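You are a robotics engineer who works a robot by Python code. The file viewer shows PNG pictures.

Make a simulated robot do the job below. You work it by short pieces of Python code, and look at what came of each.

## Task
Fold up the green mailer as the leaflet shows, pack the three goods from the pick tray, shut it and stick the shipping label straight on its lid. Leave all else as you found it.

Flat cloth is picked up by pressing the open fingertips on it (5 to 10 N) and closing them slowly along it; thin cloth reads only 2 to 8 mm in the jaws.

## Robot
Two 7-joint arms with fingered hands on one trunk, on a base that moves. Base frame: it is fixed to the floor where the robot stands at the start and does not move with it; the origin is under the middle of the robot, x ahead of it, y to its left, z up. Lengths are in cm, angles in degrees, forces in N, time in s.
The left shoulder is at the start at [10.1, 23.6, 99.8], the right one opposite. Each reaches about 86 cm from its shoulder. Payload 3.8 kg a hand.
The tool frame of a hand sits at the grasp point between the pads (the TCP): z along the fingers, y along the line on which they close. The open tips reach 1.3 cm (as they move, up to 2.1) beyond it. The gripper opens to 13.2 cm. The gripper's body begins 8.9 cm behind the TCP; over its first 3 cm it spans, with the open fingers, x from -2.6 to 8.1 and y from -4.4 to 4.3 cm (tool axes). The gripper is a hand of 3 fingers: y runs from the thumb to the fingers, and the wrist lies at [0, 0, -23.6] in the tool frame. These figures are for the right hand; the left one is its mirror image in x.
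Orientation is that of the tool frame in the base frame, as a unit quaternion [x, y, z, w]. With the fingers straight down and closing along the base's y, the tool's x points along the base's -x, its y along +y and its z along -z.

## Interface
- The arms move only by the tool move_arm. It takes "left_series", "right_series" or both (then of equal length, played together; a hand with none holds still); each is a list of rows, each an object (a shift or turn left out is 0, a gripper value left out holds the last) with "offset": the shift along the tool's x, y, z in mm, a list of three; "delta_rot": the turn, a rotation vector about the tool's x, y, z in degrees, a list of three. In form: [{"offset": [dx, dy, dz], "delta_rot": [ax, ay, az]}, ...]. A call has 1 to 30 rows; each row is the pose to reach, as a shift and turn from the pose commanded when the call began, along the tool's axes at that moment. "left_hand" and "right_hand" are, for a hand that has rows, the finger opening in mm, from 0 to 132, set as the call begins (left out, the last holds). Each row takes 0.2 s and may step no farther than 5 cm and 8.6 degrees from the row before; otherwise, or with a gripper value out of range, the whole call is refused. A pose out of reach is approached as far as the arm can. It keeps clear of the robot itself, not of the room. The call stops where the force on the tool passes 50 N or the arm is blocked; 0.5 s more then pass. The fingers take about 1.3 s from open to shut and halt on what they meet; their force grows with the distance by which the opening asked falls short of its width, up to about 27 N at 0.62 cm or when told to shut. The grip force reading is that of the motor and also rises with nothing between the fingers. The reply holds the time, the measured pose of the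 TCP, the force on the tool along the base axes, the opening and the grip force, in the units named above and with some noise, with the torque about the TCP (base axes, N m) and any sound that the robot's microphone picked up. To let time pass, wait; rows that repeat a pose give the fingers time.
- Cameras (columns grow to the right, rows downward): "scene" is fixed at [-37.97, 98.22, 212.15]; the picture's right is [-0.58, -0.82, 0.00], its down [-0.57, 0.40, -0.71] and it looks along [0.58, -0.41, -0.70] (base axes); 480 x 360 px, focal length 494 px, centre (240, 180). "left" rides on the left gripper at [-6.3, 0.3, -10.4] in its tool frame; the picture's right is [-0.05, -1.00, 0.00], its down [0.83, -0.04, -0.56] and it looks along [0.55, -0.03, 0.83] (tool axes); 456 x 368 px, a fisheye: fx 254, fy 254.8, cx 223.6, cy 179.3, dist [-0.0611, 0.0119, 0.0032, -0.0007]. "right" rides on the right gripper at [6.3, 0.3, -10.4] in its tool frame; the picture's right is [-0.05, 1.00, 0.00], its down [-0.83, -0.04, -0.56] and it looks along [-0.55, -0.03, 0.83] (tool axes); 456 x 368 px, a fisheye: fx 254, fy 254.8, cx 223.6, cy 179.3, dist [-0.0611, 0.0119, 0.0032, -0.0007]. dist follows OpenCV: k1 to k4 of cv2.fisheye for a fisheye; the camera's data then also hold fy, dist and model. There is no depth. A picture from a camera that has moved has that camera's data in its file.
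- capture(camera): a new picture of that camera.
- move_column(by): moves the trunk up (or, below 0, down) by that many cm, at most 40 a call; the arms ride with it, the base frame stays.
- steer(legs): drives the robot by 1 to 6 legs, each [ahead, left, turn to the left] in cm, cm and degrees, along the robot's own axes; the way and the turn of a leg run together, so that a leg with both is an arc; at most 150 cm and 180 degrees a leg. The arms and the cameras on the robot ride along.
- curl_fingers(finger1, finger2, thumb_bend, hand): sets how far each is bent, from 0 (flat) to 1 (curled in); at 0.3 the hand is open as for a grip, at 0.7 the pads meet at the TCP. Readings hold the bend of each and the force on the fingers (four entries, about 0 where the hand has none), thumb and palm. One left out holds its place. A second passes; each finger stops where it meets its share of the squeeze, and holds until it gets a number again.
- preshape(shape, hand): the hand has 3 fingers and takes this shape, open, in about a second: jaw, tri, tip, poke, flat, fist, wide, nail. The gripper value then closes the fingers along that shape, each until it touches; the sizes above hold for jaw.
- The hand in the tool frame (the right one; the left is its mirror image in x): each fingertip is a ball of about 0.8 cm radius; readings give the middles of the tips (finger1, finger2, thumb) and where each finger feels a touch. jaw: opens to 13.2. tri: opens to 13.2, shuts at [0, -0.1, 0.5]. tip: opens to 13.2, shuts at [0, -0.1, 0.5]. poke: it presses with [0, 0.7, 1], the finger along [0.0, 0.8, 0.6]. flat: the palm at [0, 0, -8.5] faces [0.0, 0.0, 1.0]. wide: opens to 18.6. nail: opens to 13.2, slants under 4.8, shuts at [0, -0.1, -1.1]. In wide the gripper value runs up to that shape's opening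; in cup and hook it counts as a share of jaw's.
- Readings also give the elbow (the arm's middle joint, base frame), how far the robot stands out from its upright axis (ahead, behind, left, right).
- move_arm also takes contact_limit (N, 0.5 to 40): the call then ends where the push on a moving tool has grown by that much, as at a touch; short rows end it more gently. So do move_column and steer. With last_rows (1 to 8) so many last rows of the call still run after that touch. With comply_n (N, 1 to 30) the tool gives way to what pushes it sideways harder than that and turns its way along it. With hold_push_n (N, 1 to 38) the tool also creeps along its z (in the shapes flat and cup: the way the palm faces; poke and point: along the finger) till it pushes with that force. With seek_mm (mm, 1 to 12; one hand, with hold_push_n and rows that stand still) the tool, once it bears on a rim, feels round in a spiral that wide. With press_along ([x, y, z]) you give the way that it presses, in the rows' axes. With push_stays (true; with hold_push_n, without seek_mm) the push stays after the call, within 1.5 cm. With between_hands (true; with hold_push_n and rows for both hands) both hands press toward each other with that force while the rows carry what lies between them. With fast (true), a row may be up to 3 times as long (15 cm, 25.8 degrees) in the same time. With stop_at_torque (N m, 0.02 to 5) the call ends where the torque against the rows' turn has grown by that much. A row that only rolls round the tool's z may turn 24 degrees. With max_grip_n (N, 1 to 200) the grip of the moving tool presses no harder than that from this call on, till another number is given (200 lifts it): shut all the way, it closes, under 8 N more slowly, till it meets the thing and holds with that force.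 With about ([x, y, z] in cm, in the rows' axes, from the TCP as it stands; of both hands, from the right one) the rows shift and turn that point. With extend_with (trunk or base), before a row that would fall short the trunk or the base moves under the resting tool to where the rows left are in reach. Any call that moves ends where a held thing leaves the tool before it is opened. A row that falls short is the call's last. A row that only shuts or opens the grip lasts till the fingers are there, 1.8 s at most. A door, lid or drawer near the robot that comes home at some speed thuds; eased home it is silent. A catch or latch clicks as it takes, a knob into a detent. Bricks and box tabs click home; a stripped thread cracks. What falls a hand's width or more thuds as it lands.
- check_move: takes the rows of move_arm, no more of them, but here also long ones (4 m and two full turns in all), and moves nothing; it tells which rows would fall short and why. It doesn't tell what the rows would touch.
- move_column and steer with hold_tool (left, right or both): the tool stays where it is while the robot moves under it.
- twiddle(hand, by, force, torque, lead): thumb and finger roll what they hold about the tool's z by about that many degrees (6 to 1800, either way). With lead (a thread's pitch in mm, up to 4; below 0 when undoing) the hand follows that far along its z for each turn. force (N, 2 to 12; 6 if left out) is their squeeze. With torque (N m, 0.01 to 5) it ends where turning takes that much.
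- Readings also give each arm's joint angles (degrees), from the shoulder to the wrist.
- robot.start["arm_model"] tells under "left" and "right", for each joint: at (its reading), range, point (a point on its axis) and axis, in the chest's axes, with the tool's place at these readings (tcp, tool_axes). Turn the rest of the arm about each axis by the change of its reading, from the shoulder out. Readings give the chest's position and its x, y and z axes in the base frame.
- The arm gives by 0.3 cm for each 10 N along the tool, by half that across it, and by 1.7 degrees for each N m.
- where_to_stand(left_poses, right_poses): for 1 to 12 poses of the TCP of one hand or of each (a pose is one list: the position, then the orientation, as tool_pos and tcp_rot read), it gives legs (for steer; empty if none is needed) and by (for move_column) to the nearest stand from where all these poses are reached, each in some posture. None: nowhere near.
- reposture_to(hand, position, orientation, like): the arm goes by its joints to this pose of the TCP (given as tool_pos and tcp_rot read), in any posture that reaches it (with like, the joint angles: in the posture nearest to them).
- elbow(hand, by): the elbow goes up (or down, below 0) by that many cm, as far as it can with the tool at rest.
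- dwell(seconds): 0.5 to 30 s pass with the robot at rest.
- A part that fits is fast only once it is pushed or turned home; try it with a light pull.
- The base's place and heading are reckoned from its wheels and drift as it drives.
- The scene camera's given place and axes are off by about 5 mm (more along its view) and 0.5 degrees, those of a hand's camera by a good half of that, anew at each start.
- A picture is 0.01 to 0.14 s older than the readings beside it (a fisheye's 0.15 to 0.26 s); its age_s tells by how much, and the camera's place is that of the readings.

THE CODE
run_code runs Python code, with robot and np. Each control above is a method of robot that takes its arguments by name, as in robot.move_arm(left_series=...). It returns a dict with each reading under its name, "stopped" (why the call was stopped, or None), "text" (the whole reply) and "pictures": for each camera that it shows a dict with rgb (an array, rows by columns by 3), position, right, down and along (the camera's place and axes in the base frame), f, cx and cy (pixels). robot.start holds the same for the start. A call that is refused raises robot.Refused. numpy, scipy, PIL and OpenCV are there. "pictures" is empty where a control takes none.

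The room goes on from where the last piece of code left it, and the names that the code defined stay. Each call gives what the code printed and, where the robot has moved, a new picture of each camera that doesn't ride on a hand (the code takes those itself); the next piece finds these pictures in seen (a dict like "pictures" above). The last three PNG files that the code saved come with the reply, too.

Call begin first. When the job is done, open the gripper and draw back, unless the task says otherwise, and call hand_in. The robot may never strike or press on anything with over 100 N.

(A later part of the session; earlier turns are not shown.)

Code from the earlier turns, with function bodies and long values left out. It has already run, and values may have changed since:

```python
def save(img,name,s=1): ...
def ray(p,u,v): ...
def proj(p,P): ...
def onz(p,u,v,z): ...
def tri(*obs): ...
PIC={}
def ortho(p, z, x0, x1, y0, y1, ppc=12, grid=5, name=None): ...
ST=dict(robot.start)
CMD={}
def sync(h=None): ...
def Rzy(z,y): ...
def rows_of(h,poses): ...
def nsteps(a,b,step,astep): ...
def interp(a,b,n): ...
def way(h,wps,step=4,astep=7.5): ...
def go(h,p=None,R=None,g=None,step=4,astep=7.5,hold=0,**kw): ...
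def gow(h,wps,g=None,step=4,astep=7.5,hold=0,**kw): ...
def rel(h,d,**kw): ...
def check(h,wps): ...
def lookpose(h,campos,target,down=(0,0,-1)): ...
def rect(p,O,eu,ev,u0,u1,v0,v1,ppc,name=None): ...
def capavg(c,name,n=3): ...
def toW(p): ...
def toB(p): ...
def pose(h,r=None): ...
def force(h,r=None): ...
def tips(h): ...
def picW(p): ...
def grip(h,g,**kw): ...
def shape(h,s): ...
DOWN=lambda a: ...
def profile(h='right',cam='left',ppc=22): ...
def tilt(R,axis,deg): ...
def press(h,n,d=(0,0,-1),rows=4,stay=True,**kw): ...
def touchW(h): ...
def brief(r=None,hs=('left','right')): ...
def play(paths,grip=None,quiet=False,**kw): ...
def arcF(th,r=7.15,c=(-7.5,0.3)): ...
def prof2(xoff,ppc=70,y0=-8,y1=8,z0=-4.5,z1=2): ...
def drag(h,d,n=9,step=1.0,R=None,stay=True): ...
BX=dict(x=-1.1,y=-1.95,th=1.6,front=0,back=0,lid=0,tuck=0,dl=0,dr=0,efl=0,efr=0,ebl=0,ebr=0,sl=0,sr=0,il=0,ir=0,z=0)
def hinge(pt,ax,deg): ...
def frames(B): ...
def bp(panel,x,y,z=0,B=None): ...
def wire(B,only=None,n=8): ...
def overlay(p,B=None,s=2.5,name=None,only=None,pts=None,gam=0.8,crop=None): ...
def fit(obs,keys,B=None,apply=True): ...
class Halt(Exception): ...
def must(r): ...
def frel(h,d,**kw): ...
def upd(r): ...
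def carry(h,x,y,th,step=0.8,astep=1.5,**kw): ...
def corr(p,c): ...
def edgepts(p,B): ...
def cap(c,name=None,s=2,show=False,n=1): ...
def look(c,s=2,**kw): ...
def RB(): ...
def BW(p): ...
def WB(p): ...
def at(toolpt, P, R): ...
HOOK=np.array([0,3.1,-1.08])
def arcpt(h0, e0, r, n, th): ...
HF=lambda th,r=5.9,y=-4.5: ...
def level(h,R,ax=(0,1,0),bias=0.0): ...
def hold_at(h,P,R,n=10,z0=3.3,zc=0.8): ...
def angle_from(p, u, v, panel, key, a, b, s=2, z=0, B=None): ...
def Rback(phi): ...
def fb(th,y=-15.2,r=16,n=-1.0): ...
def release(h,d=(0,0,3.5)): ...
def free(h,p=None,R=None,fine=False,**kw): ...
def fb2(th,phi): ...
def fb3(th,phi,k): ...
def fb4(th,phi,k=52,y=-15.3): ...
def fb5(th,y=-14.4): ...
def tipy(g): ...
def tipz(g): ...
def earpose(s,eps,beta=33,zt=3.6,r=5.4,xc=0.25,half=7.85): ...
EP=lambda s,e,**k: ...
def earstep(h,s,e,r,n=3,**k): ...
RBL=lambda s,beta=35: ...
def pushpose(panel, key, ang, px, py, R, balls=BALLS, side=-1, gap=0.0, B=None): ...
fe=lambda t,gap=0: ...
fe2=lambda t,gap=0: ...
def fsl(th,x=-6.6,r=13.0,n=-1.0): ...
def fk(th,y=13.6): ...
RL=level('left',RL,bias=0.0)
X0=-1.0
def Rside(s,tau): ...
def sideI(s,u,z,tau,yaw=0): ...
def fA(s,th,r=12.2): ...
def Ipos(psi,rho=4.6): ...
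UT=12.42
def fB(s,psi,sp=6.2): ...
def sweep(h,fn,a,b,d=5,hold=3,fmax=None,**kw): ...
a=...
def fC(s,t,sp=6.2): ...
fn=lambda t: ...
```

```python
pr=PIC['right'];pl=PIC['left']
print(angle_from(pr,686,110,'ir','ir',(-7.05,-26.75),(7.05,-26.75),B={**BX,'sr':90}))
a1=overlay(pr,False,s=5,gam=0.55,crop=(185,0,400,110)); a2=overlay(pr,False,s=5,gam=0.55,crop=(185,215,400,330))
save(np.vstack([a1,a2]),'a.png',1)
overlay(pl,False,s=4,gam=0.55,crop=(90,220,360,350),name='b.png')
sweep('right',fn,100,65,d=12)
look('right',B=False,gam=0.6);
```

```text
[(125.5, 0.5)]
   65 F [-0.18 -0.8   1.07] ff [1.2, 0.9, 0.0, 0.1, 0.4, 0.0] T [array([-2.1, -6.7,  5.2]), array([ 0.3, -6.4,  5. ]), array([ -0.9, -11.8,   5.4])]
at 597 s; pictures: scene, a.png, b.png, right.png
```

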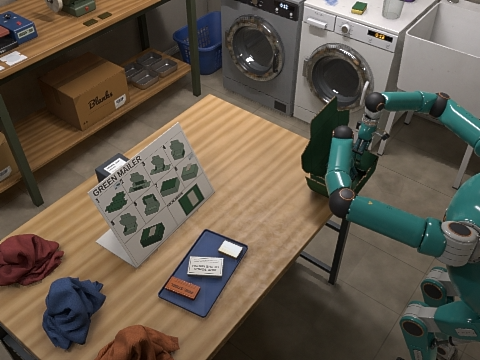

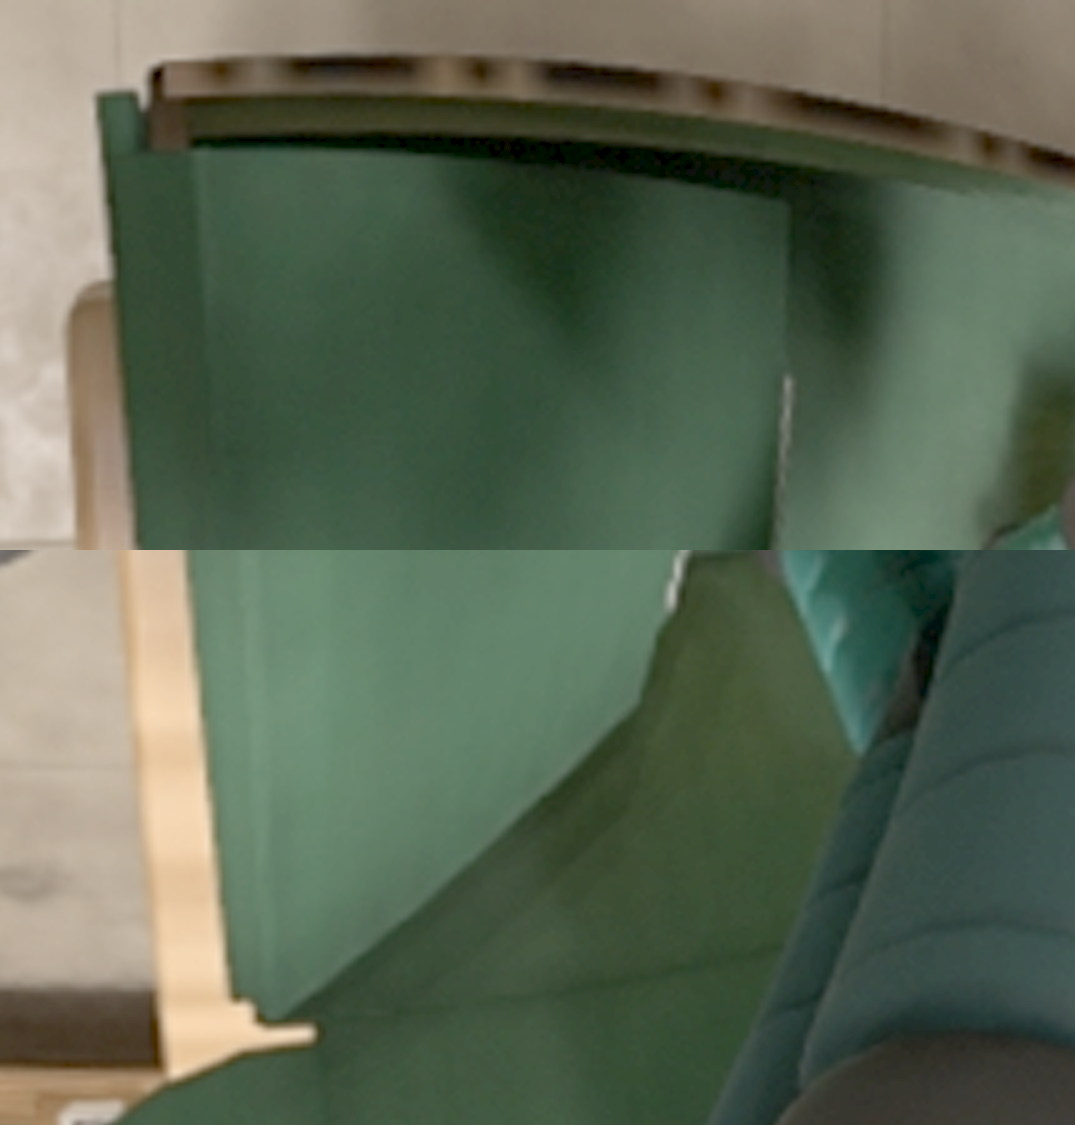

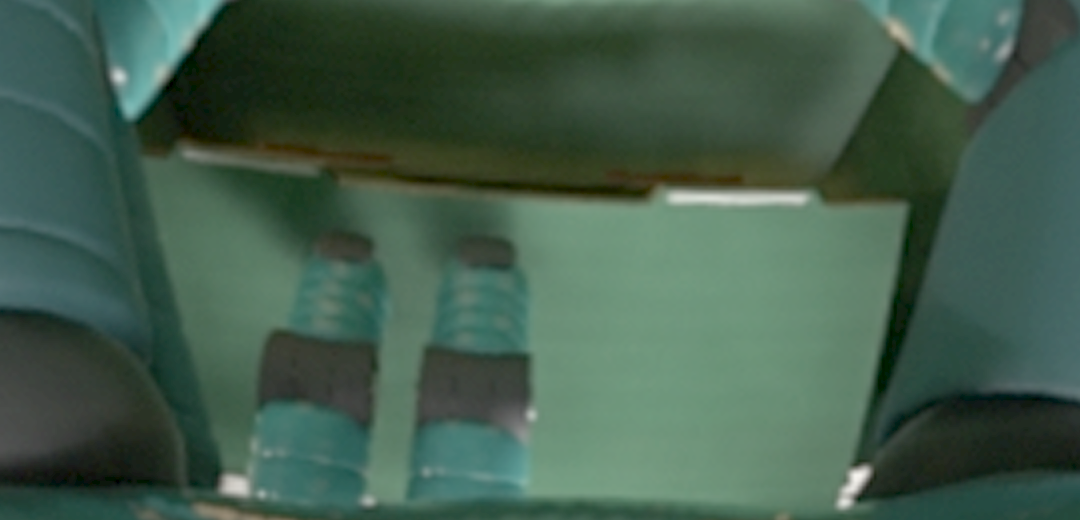

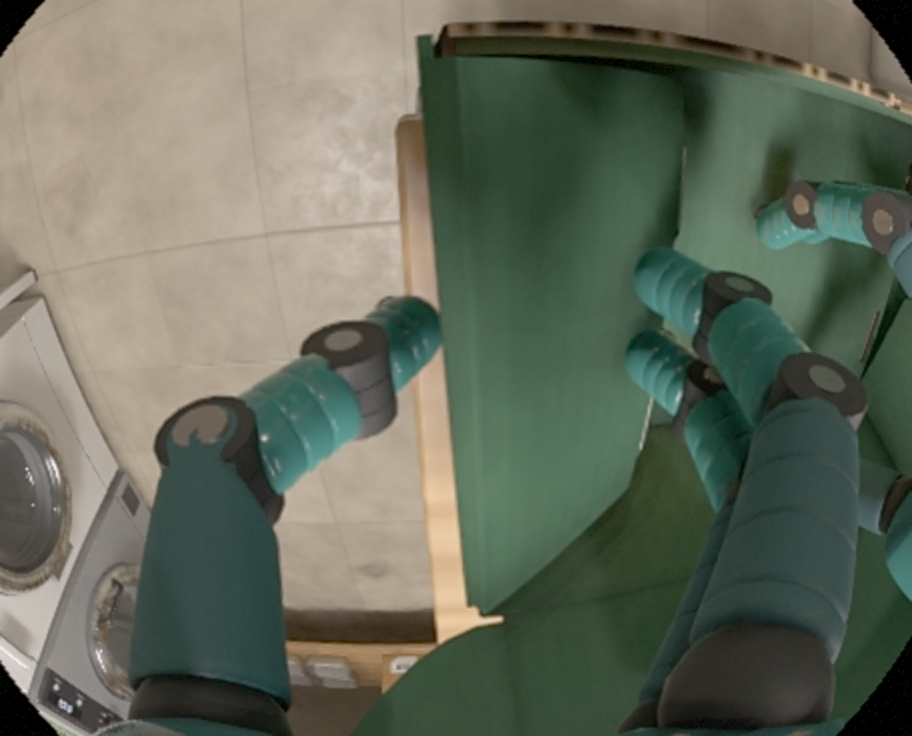

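```python
sweep('right',fn,65,0,d=15)
fn=lambda t: fB(-1,t)
p1=cap('left',n=4)
sweep('right',fn,108,85,d=5)
p2=cap('left',n=4)
sweep('right',fn,85,55,d=5)
p3=cap('left',n=4)
save(np.vstack([overlay(p,{**BX,'sr':90},only=['efr','ebr','base'],s=4,gam=0.45,crop=(100,245,350,345)) for p in (p1,p2,p3)]),'a.png',1)
look('right',B=False,gam=0.6);
```

```text
0 F [ 0.13 -2.13 -0.02] ff [0.5, 0.0, 0.1, 0.0, 2.8, 0.1] T [array([-2.2, -6.9,  6.9]), None, array([ -1.1, -11.4,   6.9])]
R p [-14.95 -28.25   8.36] z [-0.01  0.1  -1.  ] y [-0.03  0.99  0.1 ] F [0.2 0.1 0.7] w 4.75 ff [0.5, 0.0, 0.4, 0.1] T [array([-16.12, -23.11,   7.5 ]), None, array([-14.91, -28.59,   7.64])]
  ** stopped in row 3 (right hand) the held thing left the tool; the commanded pose is now the measured one
STOPPED: stopped in row 3 (right hand): the held thing left the tool; the commanded pose is now the measured one
R p [-15.03 -28.58   8.28] z [-0.01  0.14 -0.99] y [-0.03  0.99  0.14] F [-0.2 -1.1  0.9] w 4.24 ff [0.6, 0.1, 0.3, 0.1] T [array([-16.09, -23.33,   7.54]), None, None]
  ** stopped in row 2 (right hand) the held thing left the tool; the commanded pose is now the measured one
STOPPED: stopped in row 2 (right hand): the held thing left the tool; the commanded pose is now the measured one
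   85 F [ 0.24 -1.05  1.1 ] ff [0.0, 0.1, 0.1, 0.0, 0.7, 0.0] T [None, None, array([ -0.9, -12.4,   7.4])]
   55 F [-0.65 -1.28  7.41] ff [0.1, 0.0, 0.0, 0.0, 7.8, 0.0] T [None, None, array([ -1.3, -12.2,   7.5])]
at 605 s; pictures: scene, a.png, right.png
```

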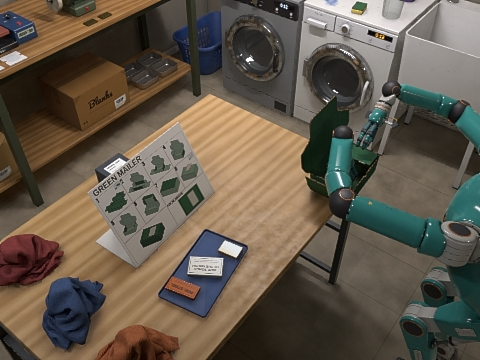

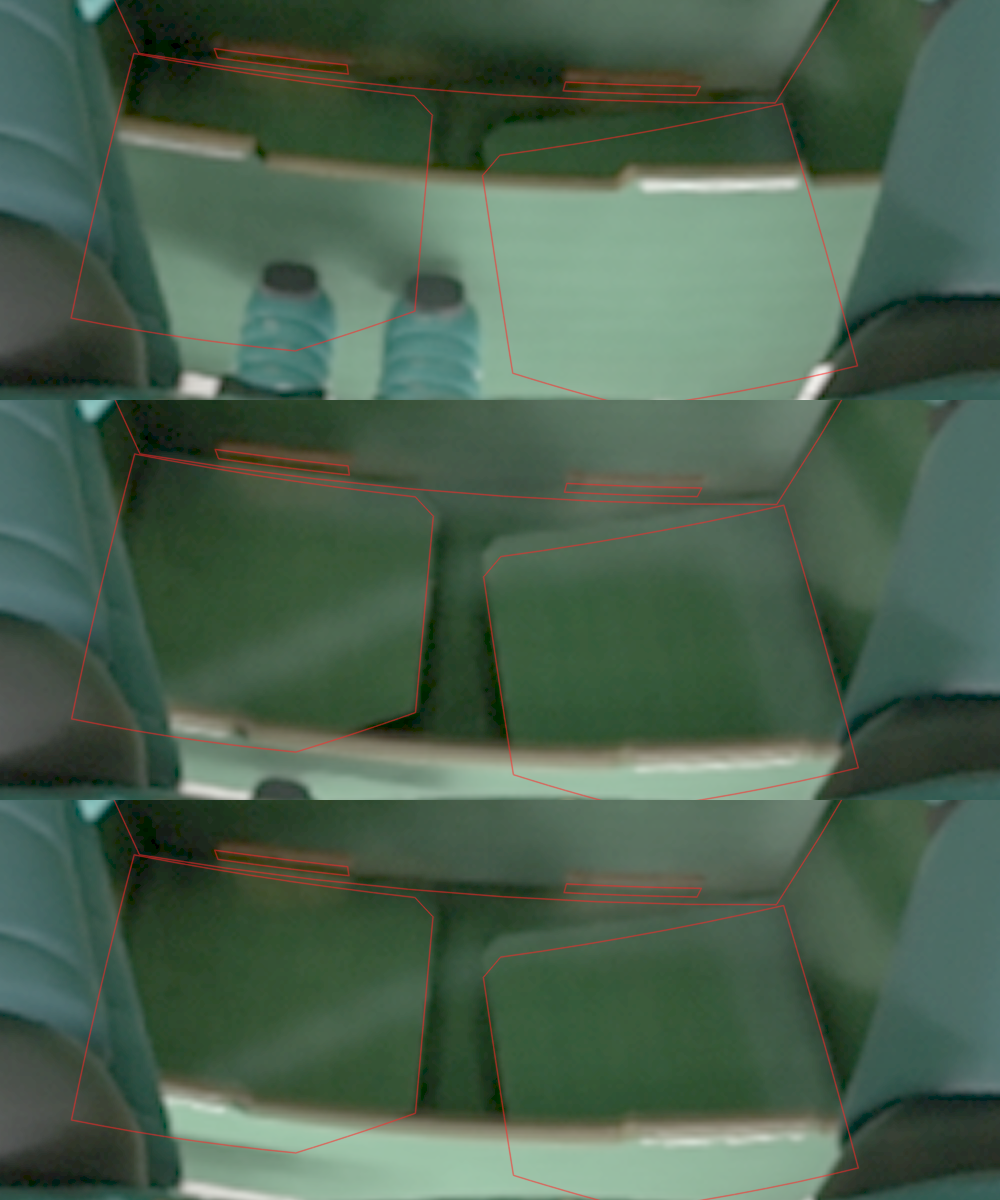

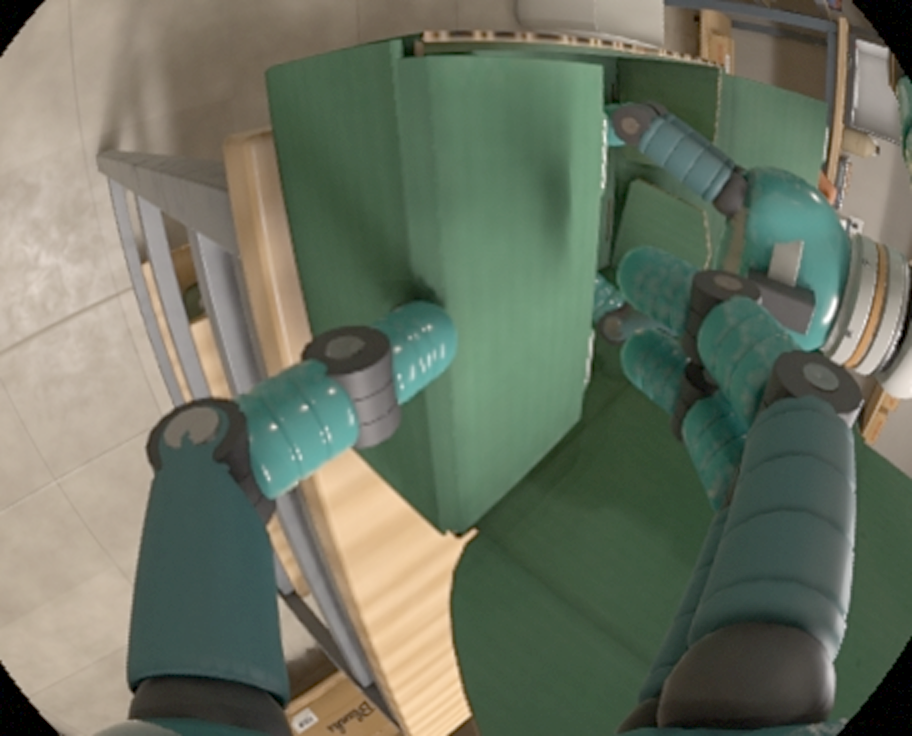

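```python
release('right',RB().apply([0,-1.5,2.0]))
release('right',RB().apply([0,-4,3]))
release('right',RB().apply([0,-3,3]))
shape('right','jaw')
free('right',*at((0,0,0),(-2,-14,20),tilt(DOWN(90),(1,0,0),15)),g=132,hold=2)
p=cap('right',n=3); overlay(p,{**BX,'sr':60,'ir':90},name='a.png',s=2.5,gam=0.6,only=['base','efr','ebr','front','back'])
look('left',B={**BX,'sr':60,'ir':90},gam=0.6);
```

```text
at 611 s; pictures: scene, a.png, left.png
```

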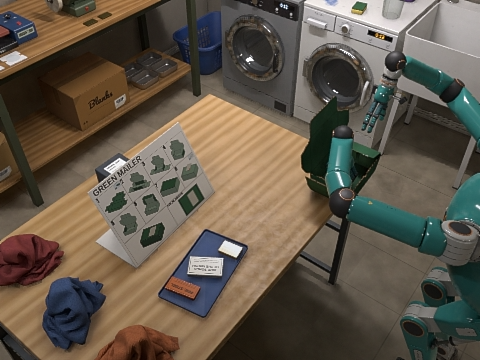

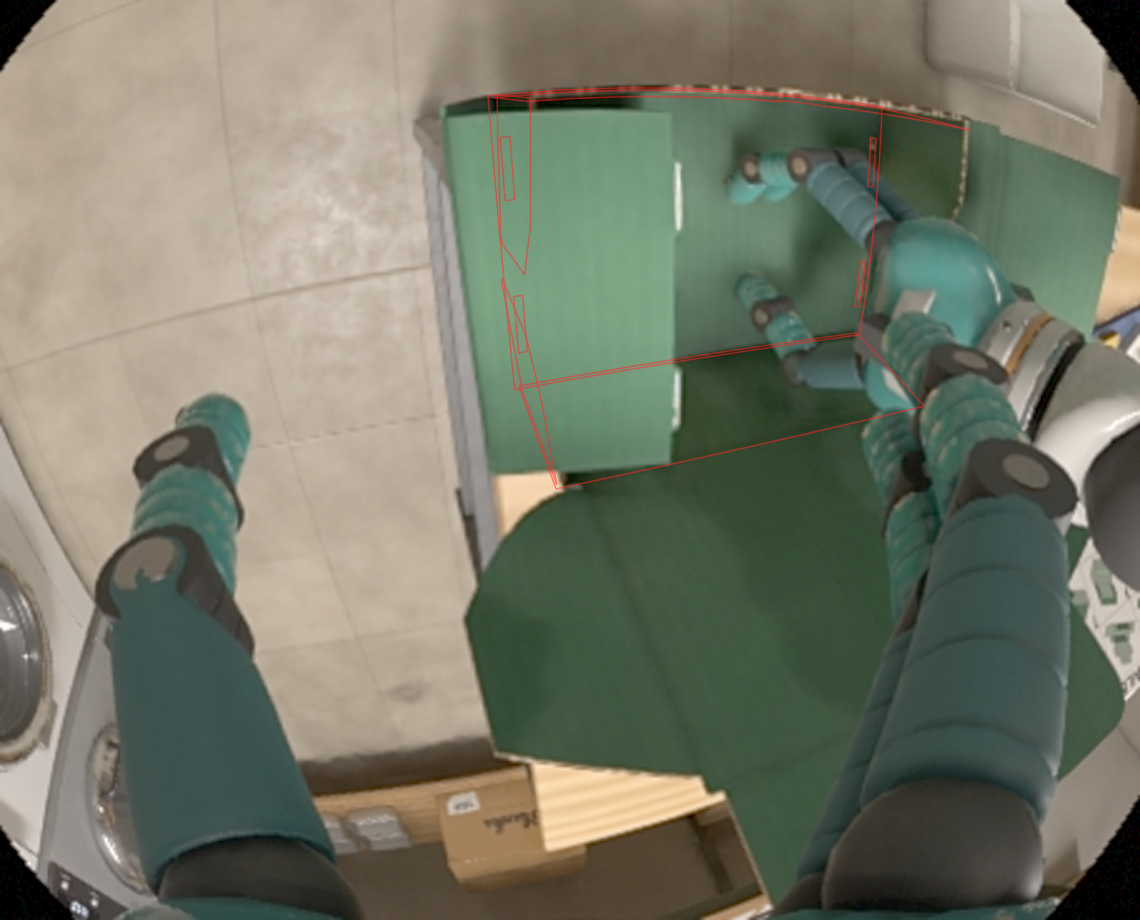

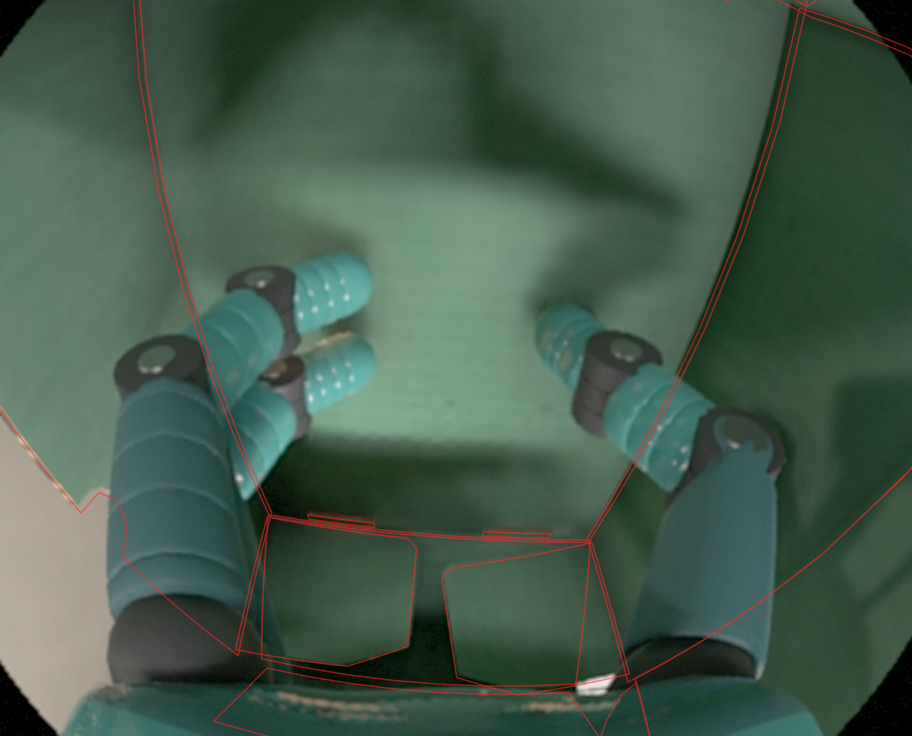

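```python
upd(robot.curl_fingers(finger1=0.43,finger2=0.43,thumb_bend=0.7,hand='right')); upd(robot.dwell(seconds=0.8))
print(ST['right_fingertips'])
TT=np.array([0,-1.0,0.47])
def sideT(s,u,z,tau,x=None): return at(TT,(X0 if x is None else x,s*u,z),Rside(s,tau))
X0=-4.3
free('right',*sideT(-1,16.5,10,35)); free('right',*sideT(-1,16,6.2,38),step=1.5)
fn=lambda t: sideT(-1,np.interp(t,[0,100],[16,12.45]),np.interp(t,[0,100],[6.2,6.0]),np.interp(t,[0,100],[38,30]))
sweep('right',fn,0,100,d=12)
fn=lambda t: sideT(-1,12.45,np.interp(t,[0,100],[6.0,5.0]),np.interp(t,[0,100],[30,5]))
ims=[]
def zoomR(crop=(170,20,330,110)): return overlay(cap('right',n=3),False,s=3.5,gam=0.5,crop=crop)
a=0
for b in (25,50,70,85):
    sweep('right',fn,a,b,d=8); a=b; ims.append(zoomR())
save(np.vstack([np.hstack(ims[:2]),np.hstack(ims[2:])]),'a.png',1)
overlay(PIC['right'],{**BX,'sr':90,'ir':120},name='b.png',s=2,gam=0.6);
```

```text
[[1.2, 5.36, 0.48], [-1.31, 5.28, 0.61], [0.01, -0.91, 0.37]]
  100 F [-0.29 -2.01  0.29] ff [0.0, 0.0, 0.0, 0.0, 0.7, 0.0] T [None, None, array([ -4.4, -11.7,   6.4])]
   25 F [ 0.23 -2.37  1.3 ] ff [0.1, 0.1, 0.0, 0.1, 5.6, 0.1] T [None, None, array([ -4.3, -11.6,   5.7])]
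   50 F [-0.26 -2.7   1.78] ff [0.5, 0.0, 0.1, 0.0, 0.3, 0.1] T [array([-5.4, -6.9,  6.6]), None, None]
   70 F [ 0.3  -1.65  1.9 ] ff [1.0, 0.3, 0.0, 0.0, 5.0, 0.0] T [array([-5.6, -6.7,  6. ]), None, array([ -4.3, -11.6,   5.4])]
   85 F [ 0.16 -1.83  1.65] ff [1.2, 1.2, 0.0, 0.0, 4.3, 0.0] T [array([-5.4, -6.7,  5.5]), array([-3.2, -6.6,  5.4]), array([ -4.3, -11.6,   5.4])]
at 626 s; pictures: scene, a.png, b.png
```

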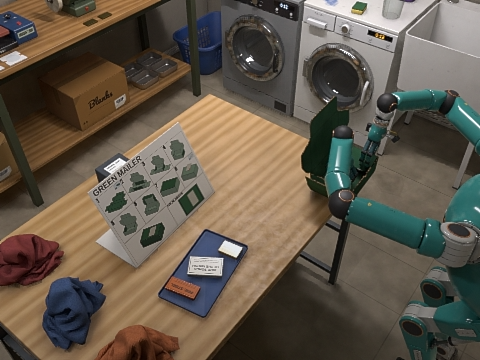

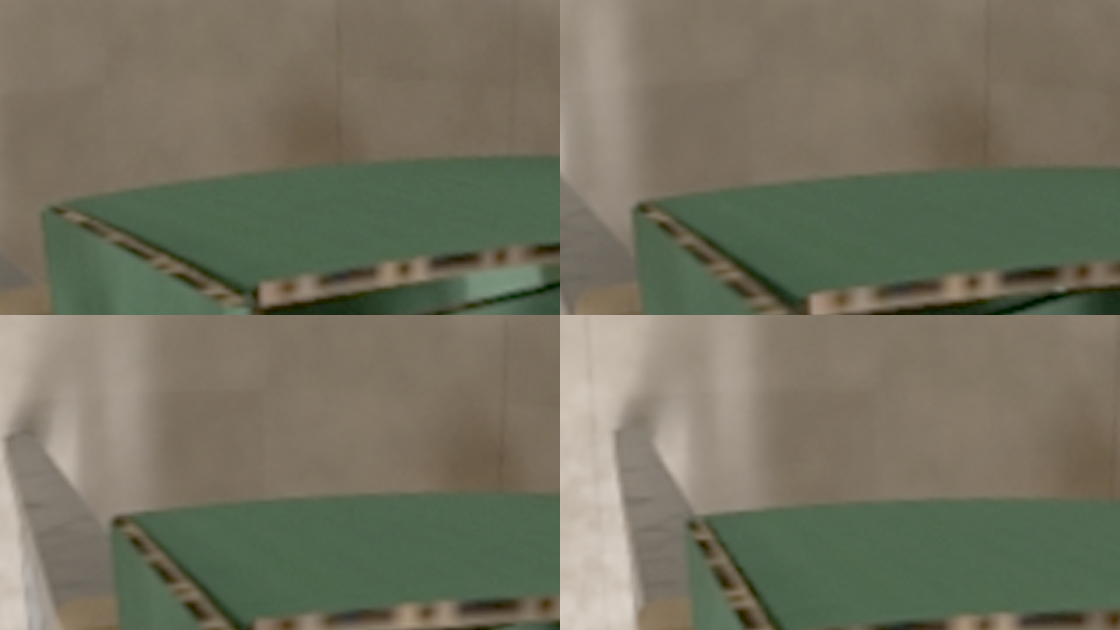

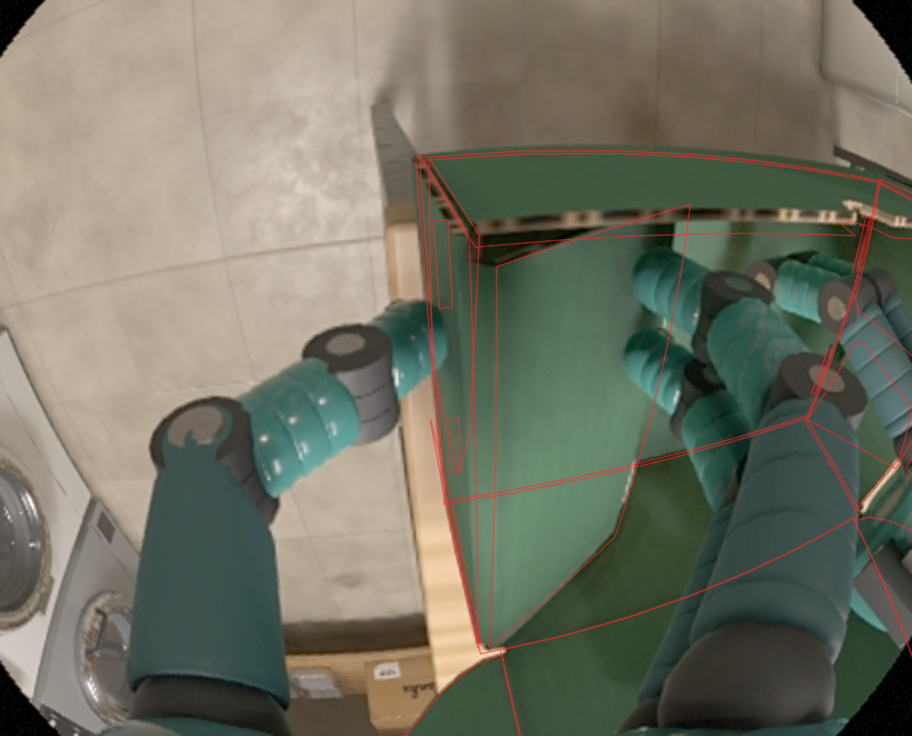

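```python
ims=[]
def zoomR(crop=(205,95,285,150)): return overlay(cap('right',n=4),False,s=7,gam=0.45,crop=crop)
ims.append(zoomR())
fn=lambda t: sideT(-1,12.45,np.interp(t,[85,100,150],[5.15,5.0,4.0]),np.interp(t,[85,100,150],[8.75,5,1]))
for b in (100,112,124):
    sweep('right',fn,a,b,d=6); a=b; ims.append(zoomR())
save(np.vstack([np.hstack(ims[:2]),np.hstack(ims[2:])]),'a.png',1)
overlay(PIC['right'],{**BX,'sr':90,'ir':130},name='b.png',s=2,gam=0.6);
```

```text
100 F [-0.14 -0.76  2.03] ff [1.2, 2.3, 0.0, 0.0, 3.1, 0.0] T [array([-5.5, -6.7,  5. ]), array([-3.2, -6.3,  4.8]), array([ -4.4, -11.5,   5.3])]
  112 F [ 0.25 -0.65  3.02] ff [2.0, 0.9, 0.0, 0.0, 1.3, 0.0] T [array([-5.5, -6.4,  4.7]), array([-3.1, -6.6,  5. ]), array([ -4.4, -11.6,   5. ])]
  124 F [-0.13 -1.28  2.54] ff [0.3, 2.6, 0.1, 0.0, 2.9, 0.1] T [None, array([-3.1, -6.4,  4.3]), array([ -4.3, -11.6,   4.6])]
at 630 s; pictures: scene, a.png, b.png
```

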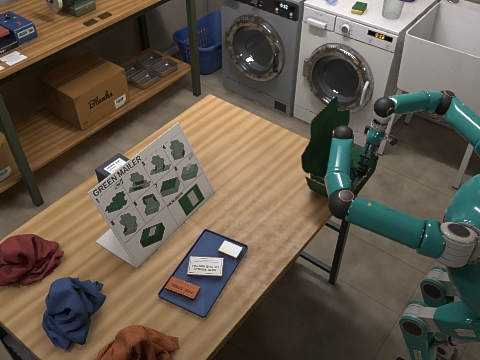

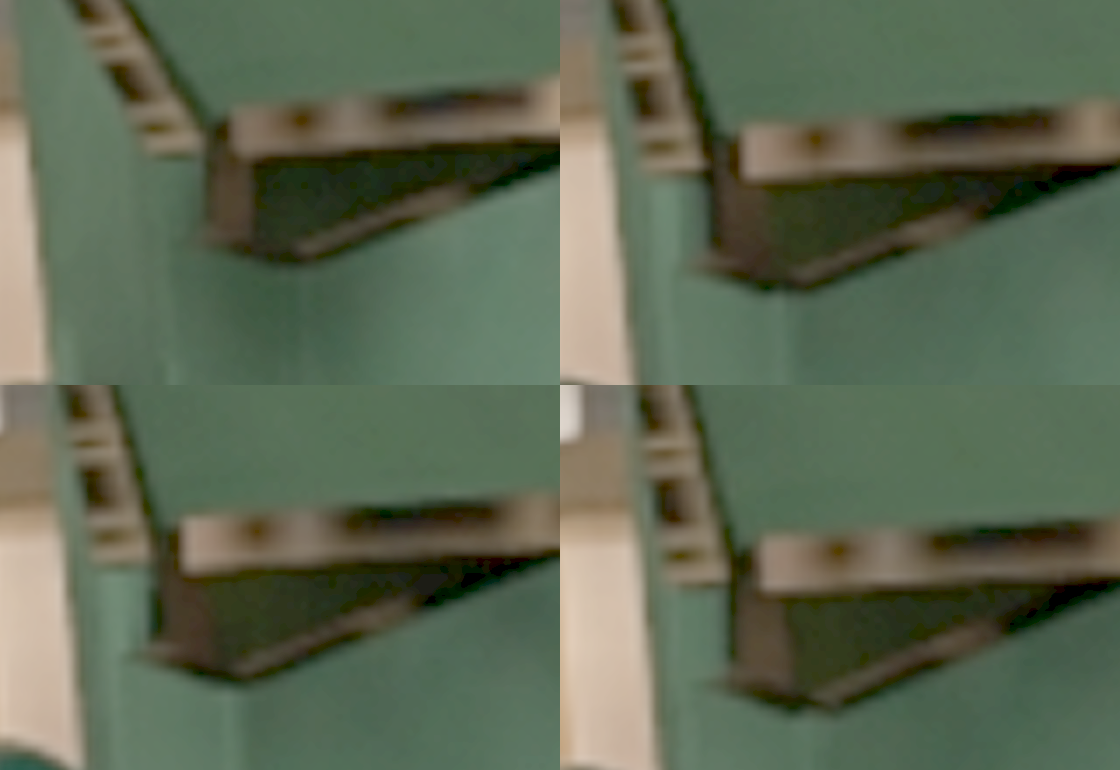

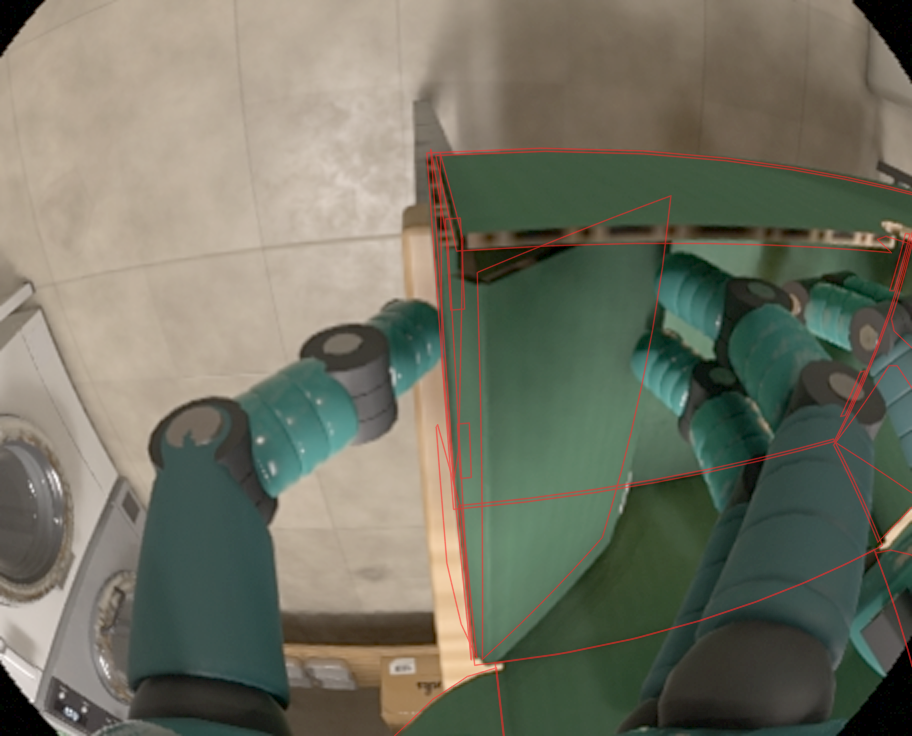

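```python
def curl(h,f=None,t=None):
    kw={}
    if f is not None: kw.update(finger1=f,finger2=f)
    if t is not None: kw['thumb_bend']=t
    r=upd(robot.curl_fingers(hand=h,**kw)); tt=touchW(h)
    print('curl',f,t,'bend',r[h+'_bend'],'F',force(h).round(1),'ff',r[h+'_finger forces'],'tips',[WB(x).round(1) for x in tips(h)])
    for l in r['text'].split('\n'):
        if any(w in l for w in('click','thud','sound','heard','crack')): print('  ***',l)
    return r
print(ST['right_fingertips'],ST['right_bend'])
curl('right',0.47); curl('right',0.52)
look('right',B={**BX,'sr':90,'ir':145},gam=0.6);look('left',B={**BX,'sr':90,'ir':145},gam=0.6);
```

```text
[[1.23, 5.56, 0.44], [-1.28, 5.4, 0.57], [0.09, -0.97, 0.25]] [0.42, 0.42, 0.68]
curl 0.47 None bend [0.46, 0.46, 0.7] F [ 0.2 -0.7  2.9] ff [4.7, 3.8, 0.1, 0.1, 6.3, 0.0] tips [array([-5.6, -6.6,  4.6]), array([-3.1, -6.6,  4.8]), array([ -4.4, -12.4,   4.4])]
curl 0.52 None bend [0.48, 0.48, 0.7] F [0.6 3.  2. ] ff [6.1, 6.0, 0.0, 0.1, 10.1, 0.1] tips [array([-5.6, -6.9,  4.8]), array([-3.2, -6.7,  4.8]), array([ -4.5, -12.3,   4.5])]
at 632 s; pictures: scene, right.png, left.png
```

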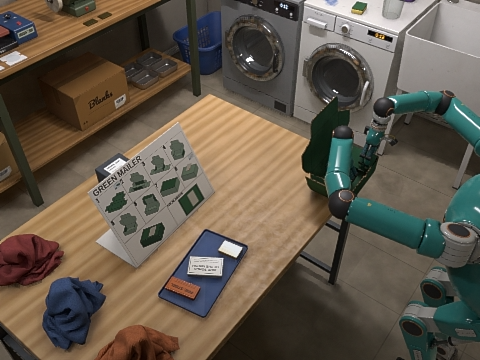

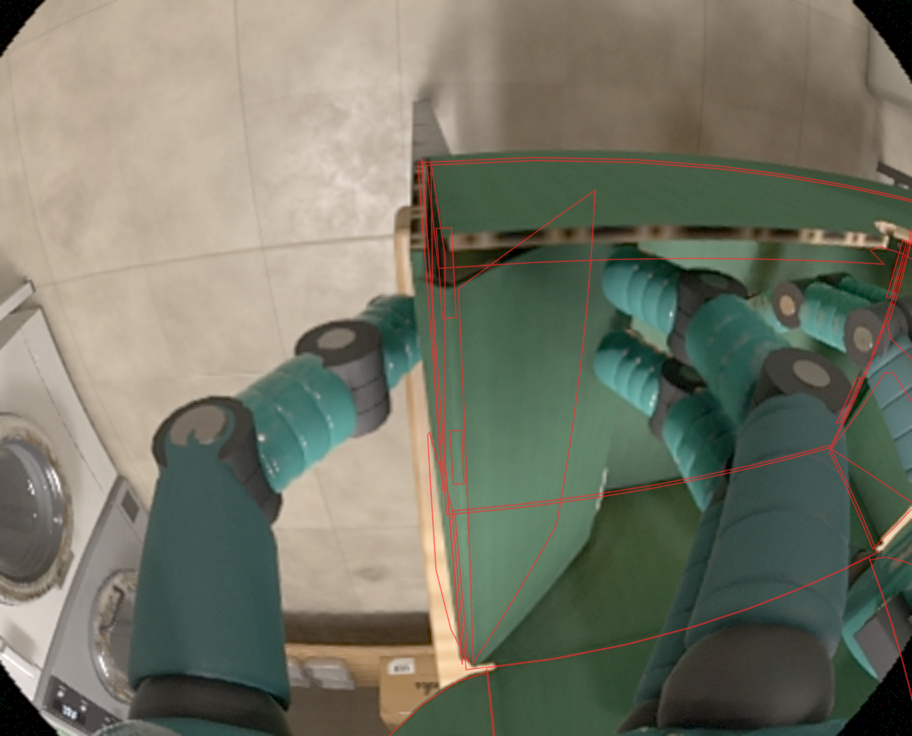

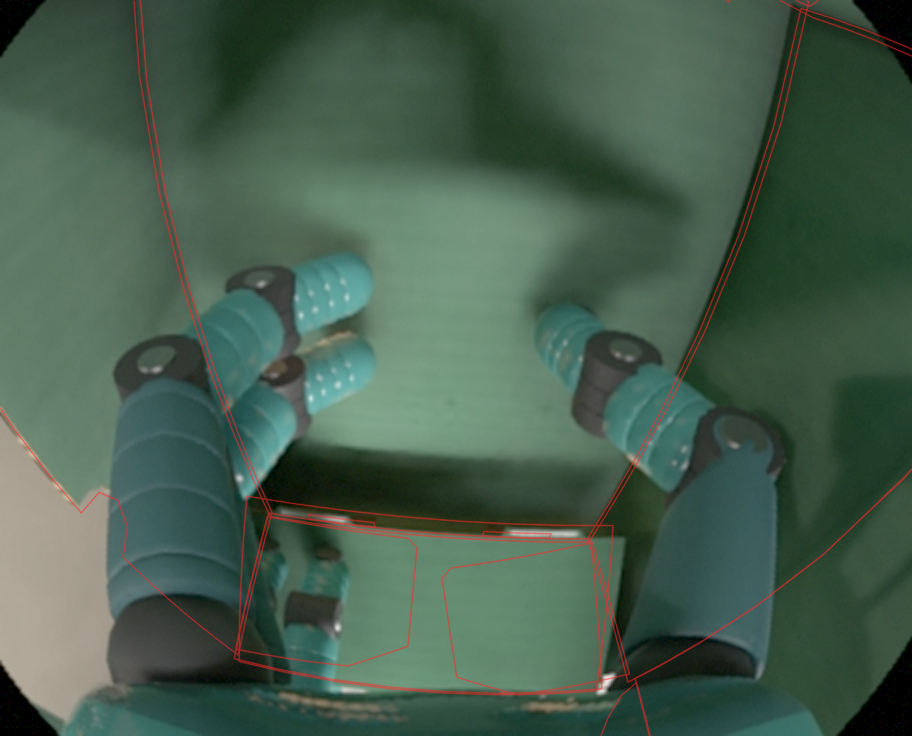

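```python
release('left',(0,0,4))
free('left',*at((0,0,0),(-0.5,4,14),RL))
free('left',*at((0,0,0),(-1,14,22),RL))
brief()
shape('left','nail')
RK=tilt(tilt(DOWN(90),(1,0,0),-42),(0,1,0),-62)
def fk(th,y=14.8): return at(HOOK,arcpt((7.62,y,0.18),(1,0,0),17.0,-1.0,th),RK)
free('left',*at((0,0,0),(-1,22,22),tilt(DOWN(135),(1,0,0),-25)),g=47)
free('left',*fk(82,23)); free('left',*fk(72,21),hold=2)
print([WB(t) for t in tips('left')]); brief()
look('left',gam=0.6);look('right',B={**BX,'sr':90,'ir':134},gam=0.6);
```

```text
L p [-16.    -2.87  21.91] z [-0.03 -0.18 -0.98] y [-1.   -0.03  0.04] F [ 0.3 -0.5  1.1] w 3.95 ff [0.0, 0.1, 0.0, 0.0] T None
R p [-18.17 -28.33   5.  ] z [ 0.    0.06 -1.  ] y [-0.03  1.    0.06] F [0.  0.1 3. ] w 3.93 ff [7.2, 6.0, 14.0, 0.0] T [array([-19.45, -24.27,   4.35]), array([-17.11, -24.23,   4.3 ]), array([-18.12, -28.64,   4.54])]
[array([14.38, 21.01, 17.19]), array([13.06, 21.11, 15.11]), array([ 9.83, 16.36, 18.14])]
L p [-2.38  1.58 16.73] z [ 0.68 -0.65 -0.35] y [ 0.57  0.76 -0.32] F [0.1 0.  0.1] w 4.8 ff [0.1, 0.0, 0.5, 0.0] T [None, None, array([-3.91, -0.23, 18.18])]
R p [-18.17 -28.33   4.97] z [ 0.    0.05 -1.  ] y [-0.03  1.    0.05] F [-0.1 -0.2  1.6] w 3.87 ff [7.0, 5.6, 13.1, 0.1] T [array([-19.43, -24.31,   4.39]), array([-17.11, -24.27,   4.38]), array([-18.06, -28.46,   4.53])]
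at 643 s; pictures: scene, left.png, right.png
```

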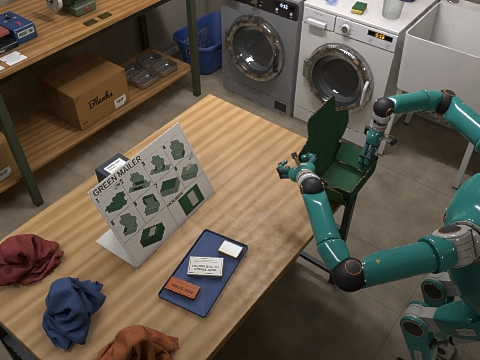

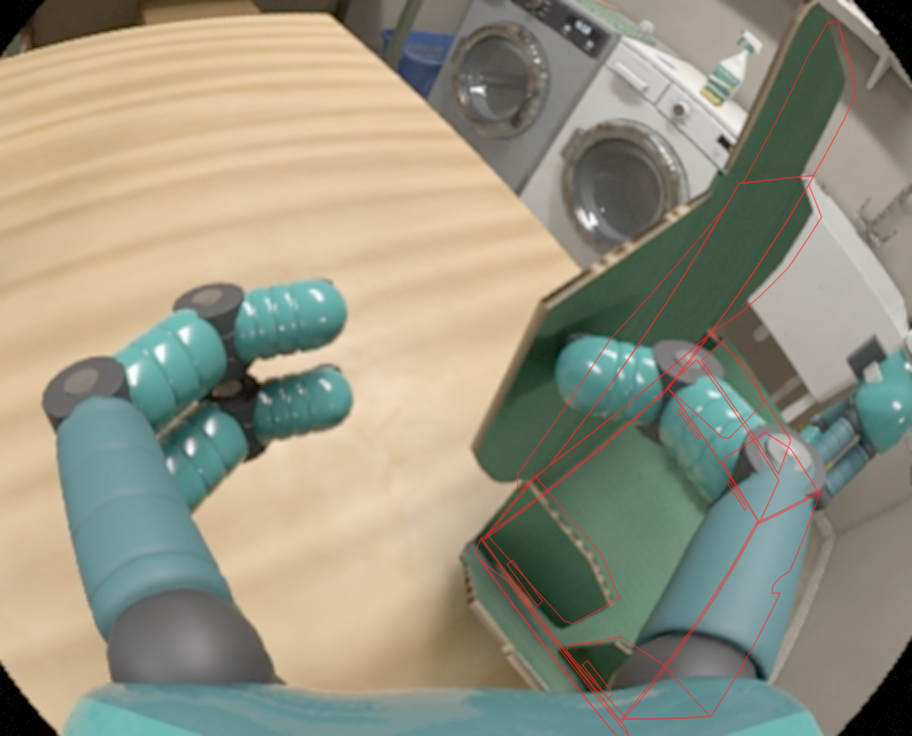

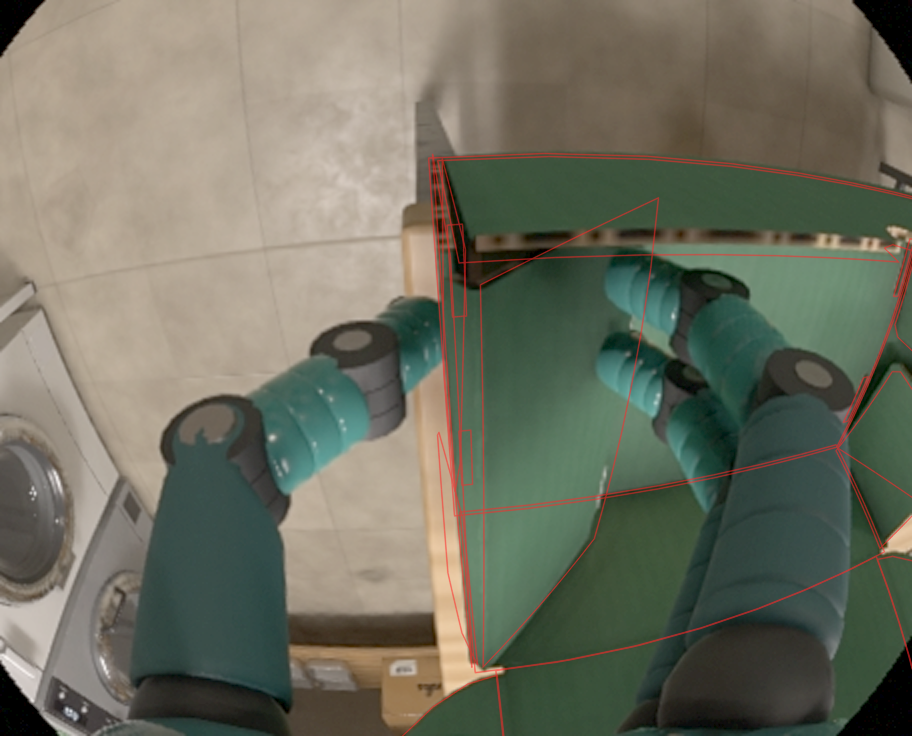

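```python
must(go('left',*fk(76,14.8),step=1.2,quiet=True))
a=76
for b in (86,92,97):
    sweep('left',fk,a,b,d=2); a=b; brief(hs=['right'])
look('left',B={**BX,'back':88},gam=0.6);look('right',B={**BX,'sr':90,'ir':134,'back':88},gam=0.6);
```

```text
86 F [1.14 0.42 0.48] ff [0.1, 1.3, 0.1, 0.0, 0.0, 0.1] T [None, array([ 8.7, 15. , 15.9]), None]
R p [-18.16 -28.35   4.98] z [ 0.    0.06 -1.  ] y [-0.04  1.    0.06] F [-0.7 -1.2  1.3] w 3.76 ff [5.4, 6.2, 13.1, 0.0] T [array([-19.37, -24.35,   4.28]), array([-17.09, -24.35,   4.42]), array([-18.13, -28.36,   4.62])]
   92 F [1.61 1.23 1.09] ff [0.1, 2.2, 0.1, 0.0, 0.0, 0.0] T [None, array([ 6.9, 14.6, 16. ]), None]
R p [-18.2  -28.36   5.  ] z [ 0.01  0.06 -1.  ] y [-0.04  1.    0.06] F [-1.7 -1.4  1.4] w 3.7 ff [5.1, 6.6, 13.1, 0.0] T [array([-19.34, -24.52,   4.36]), array([-17.19, -24.19,   4.42]), array([-18.15, -28.4 ,   4.65])]
   97 F [2.1  2.21 1.57] ff [0.0, 3.0, 0.0, 0.0, 0.1, 0.0] T [None, array([ 5.5, 14.7, 16. ]), None]
R p [-18.28 -28.31   5.09] z [ 0.    0.06 -1.  ] y [-0.04  1.    0.06] F [-2.5 -2.1  2. ] w 3.59 ff [4.7, 6.8, 13.2, 0.0] T [array([-19.53, -24.59,   4.45]), array([-17.17, -24.3 ,   4.56]), array([-18.27, -28.37,   4.65])]
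at 649 s; pictures: scene, left.png, right.png
```

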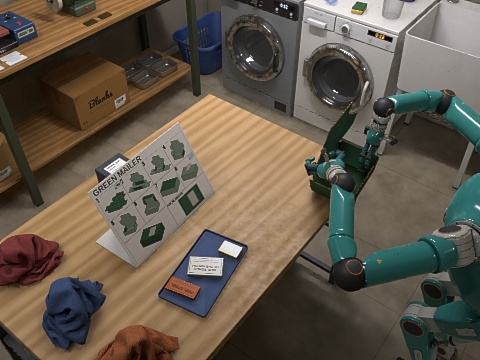

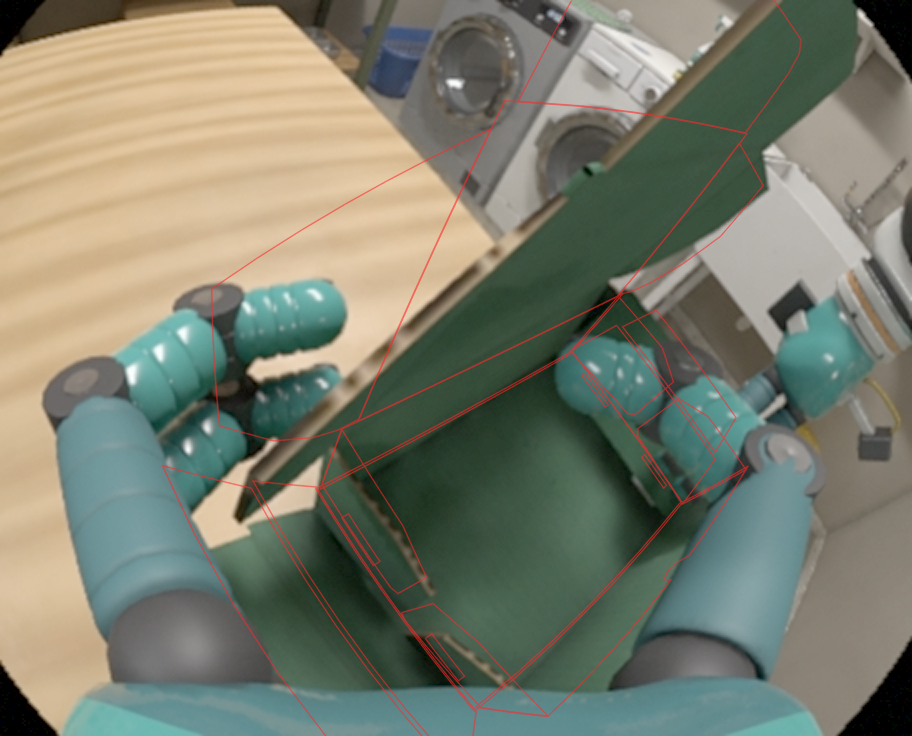

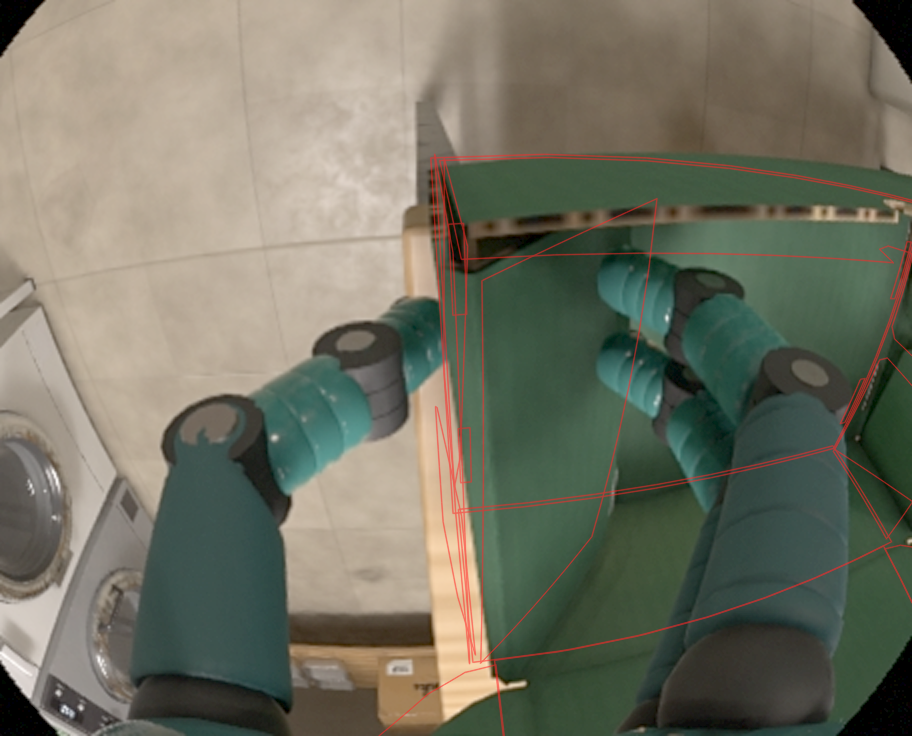

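```python
sweep('left',fk,97,80,d=3)
curl('right',0.40)
sync('right')
fn=lambda t: sideT(-1,12.45,np.interp(t,[0,100],[4.6,6.2]),np.interp(t,[0,100],[3,12]))
sweep('right',fn,0,100,d=25)
look('left',gam=0.6);look('right',B={**BX,'sr':90,'ir':105},gam=0.6);
```

```text
80 F [ 0.35  0.24 -0.04] ff [0.0, 0.0, 0.1, 0.0, 0.1, 0.0] T None
curl 0.4 None bend [0.41, 0.39, 0.7] F [-0.1  0.   0.3] ff [0.5, 0.0, 0.0, 0.1, 0.1, 0.1] tips [array([-5.5, -5.7,  4.9]), array([-3.1, -5.6,  4.9]), array([ -4.2, -12.6,   4.6])]
  100 F [-0.07 -0.59  0.22] ff [0.1, 0.1, 0.0, 0.1, 0.1, 0.0] T None
at 654 s; pictures: scene, left.png, right.png
```

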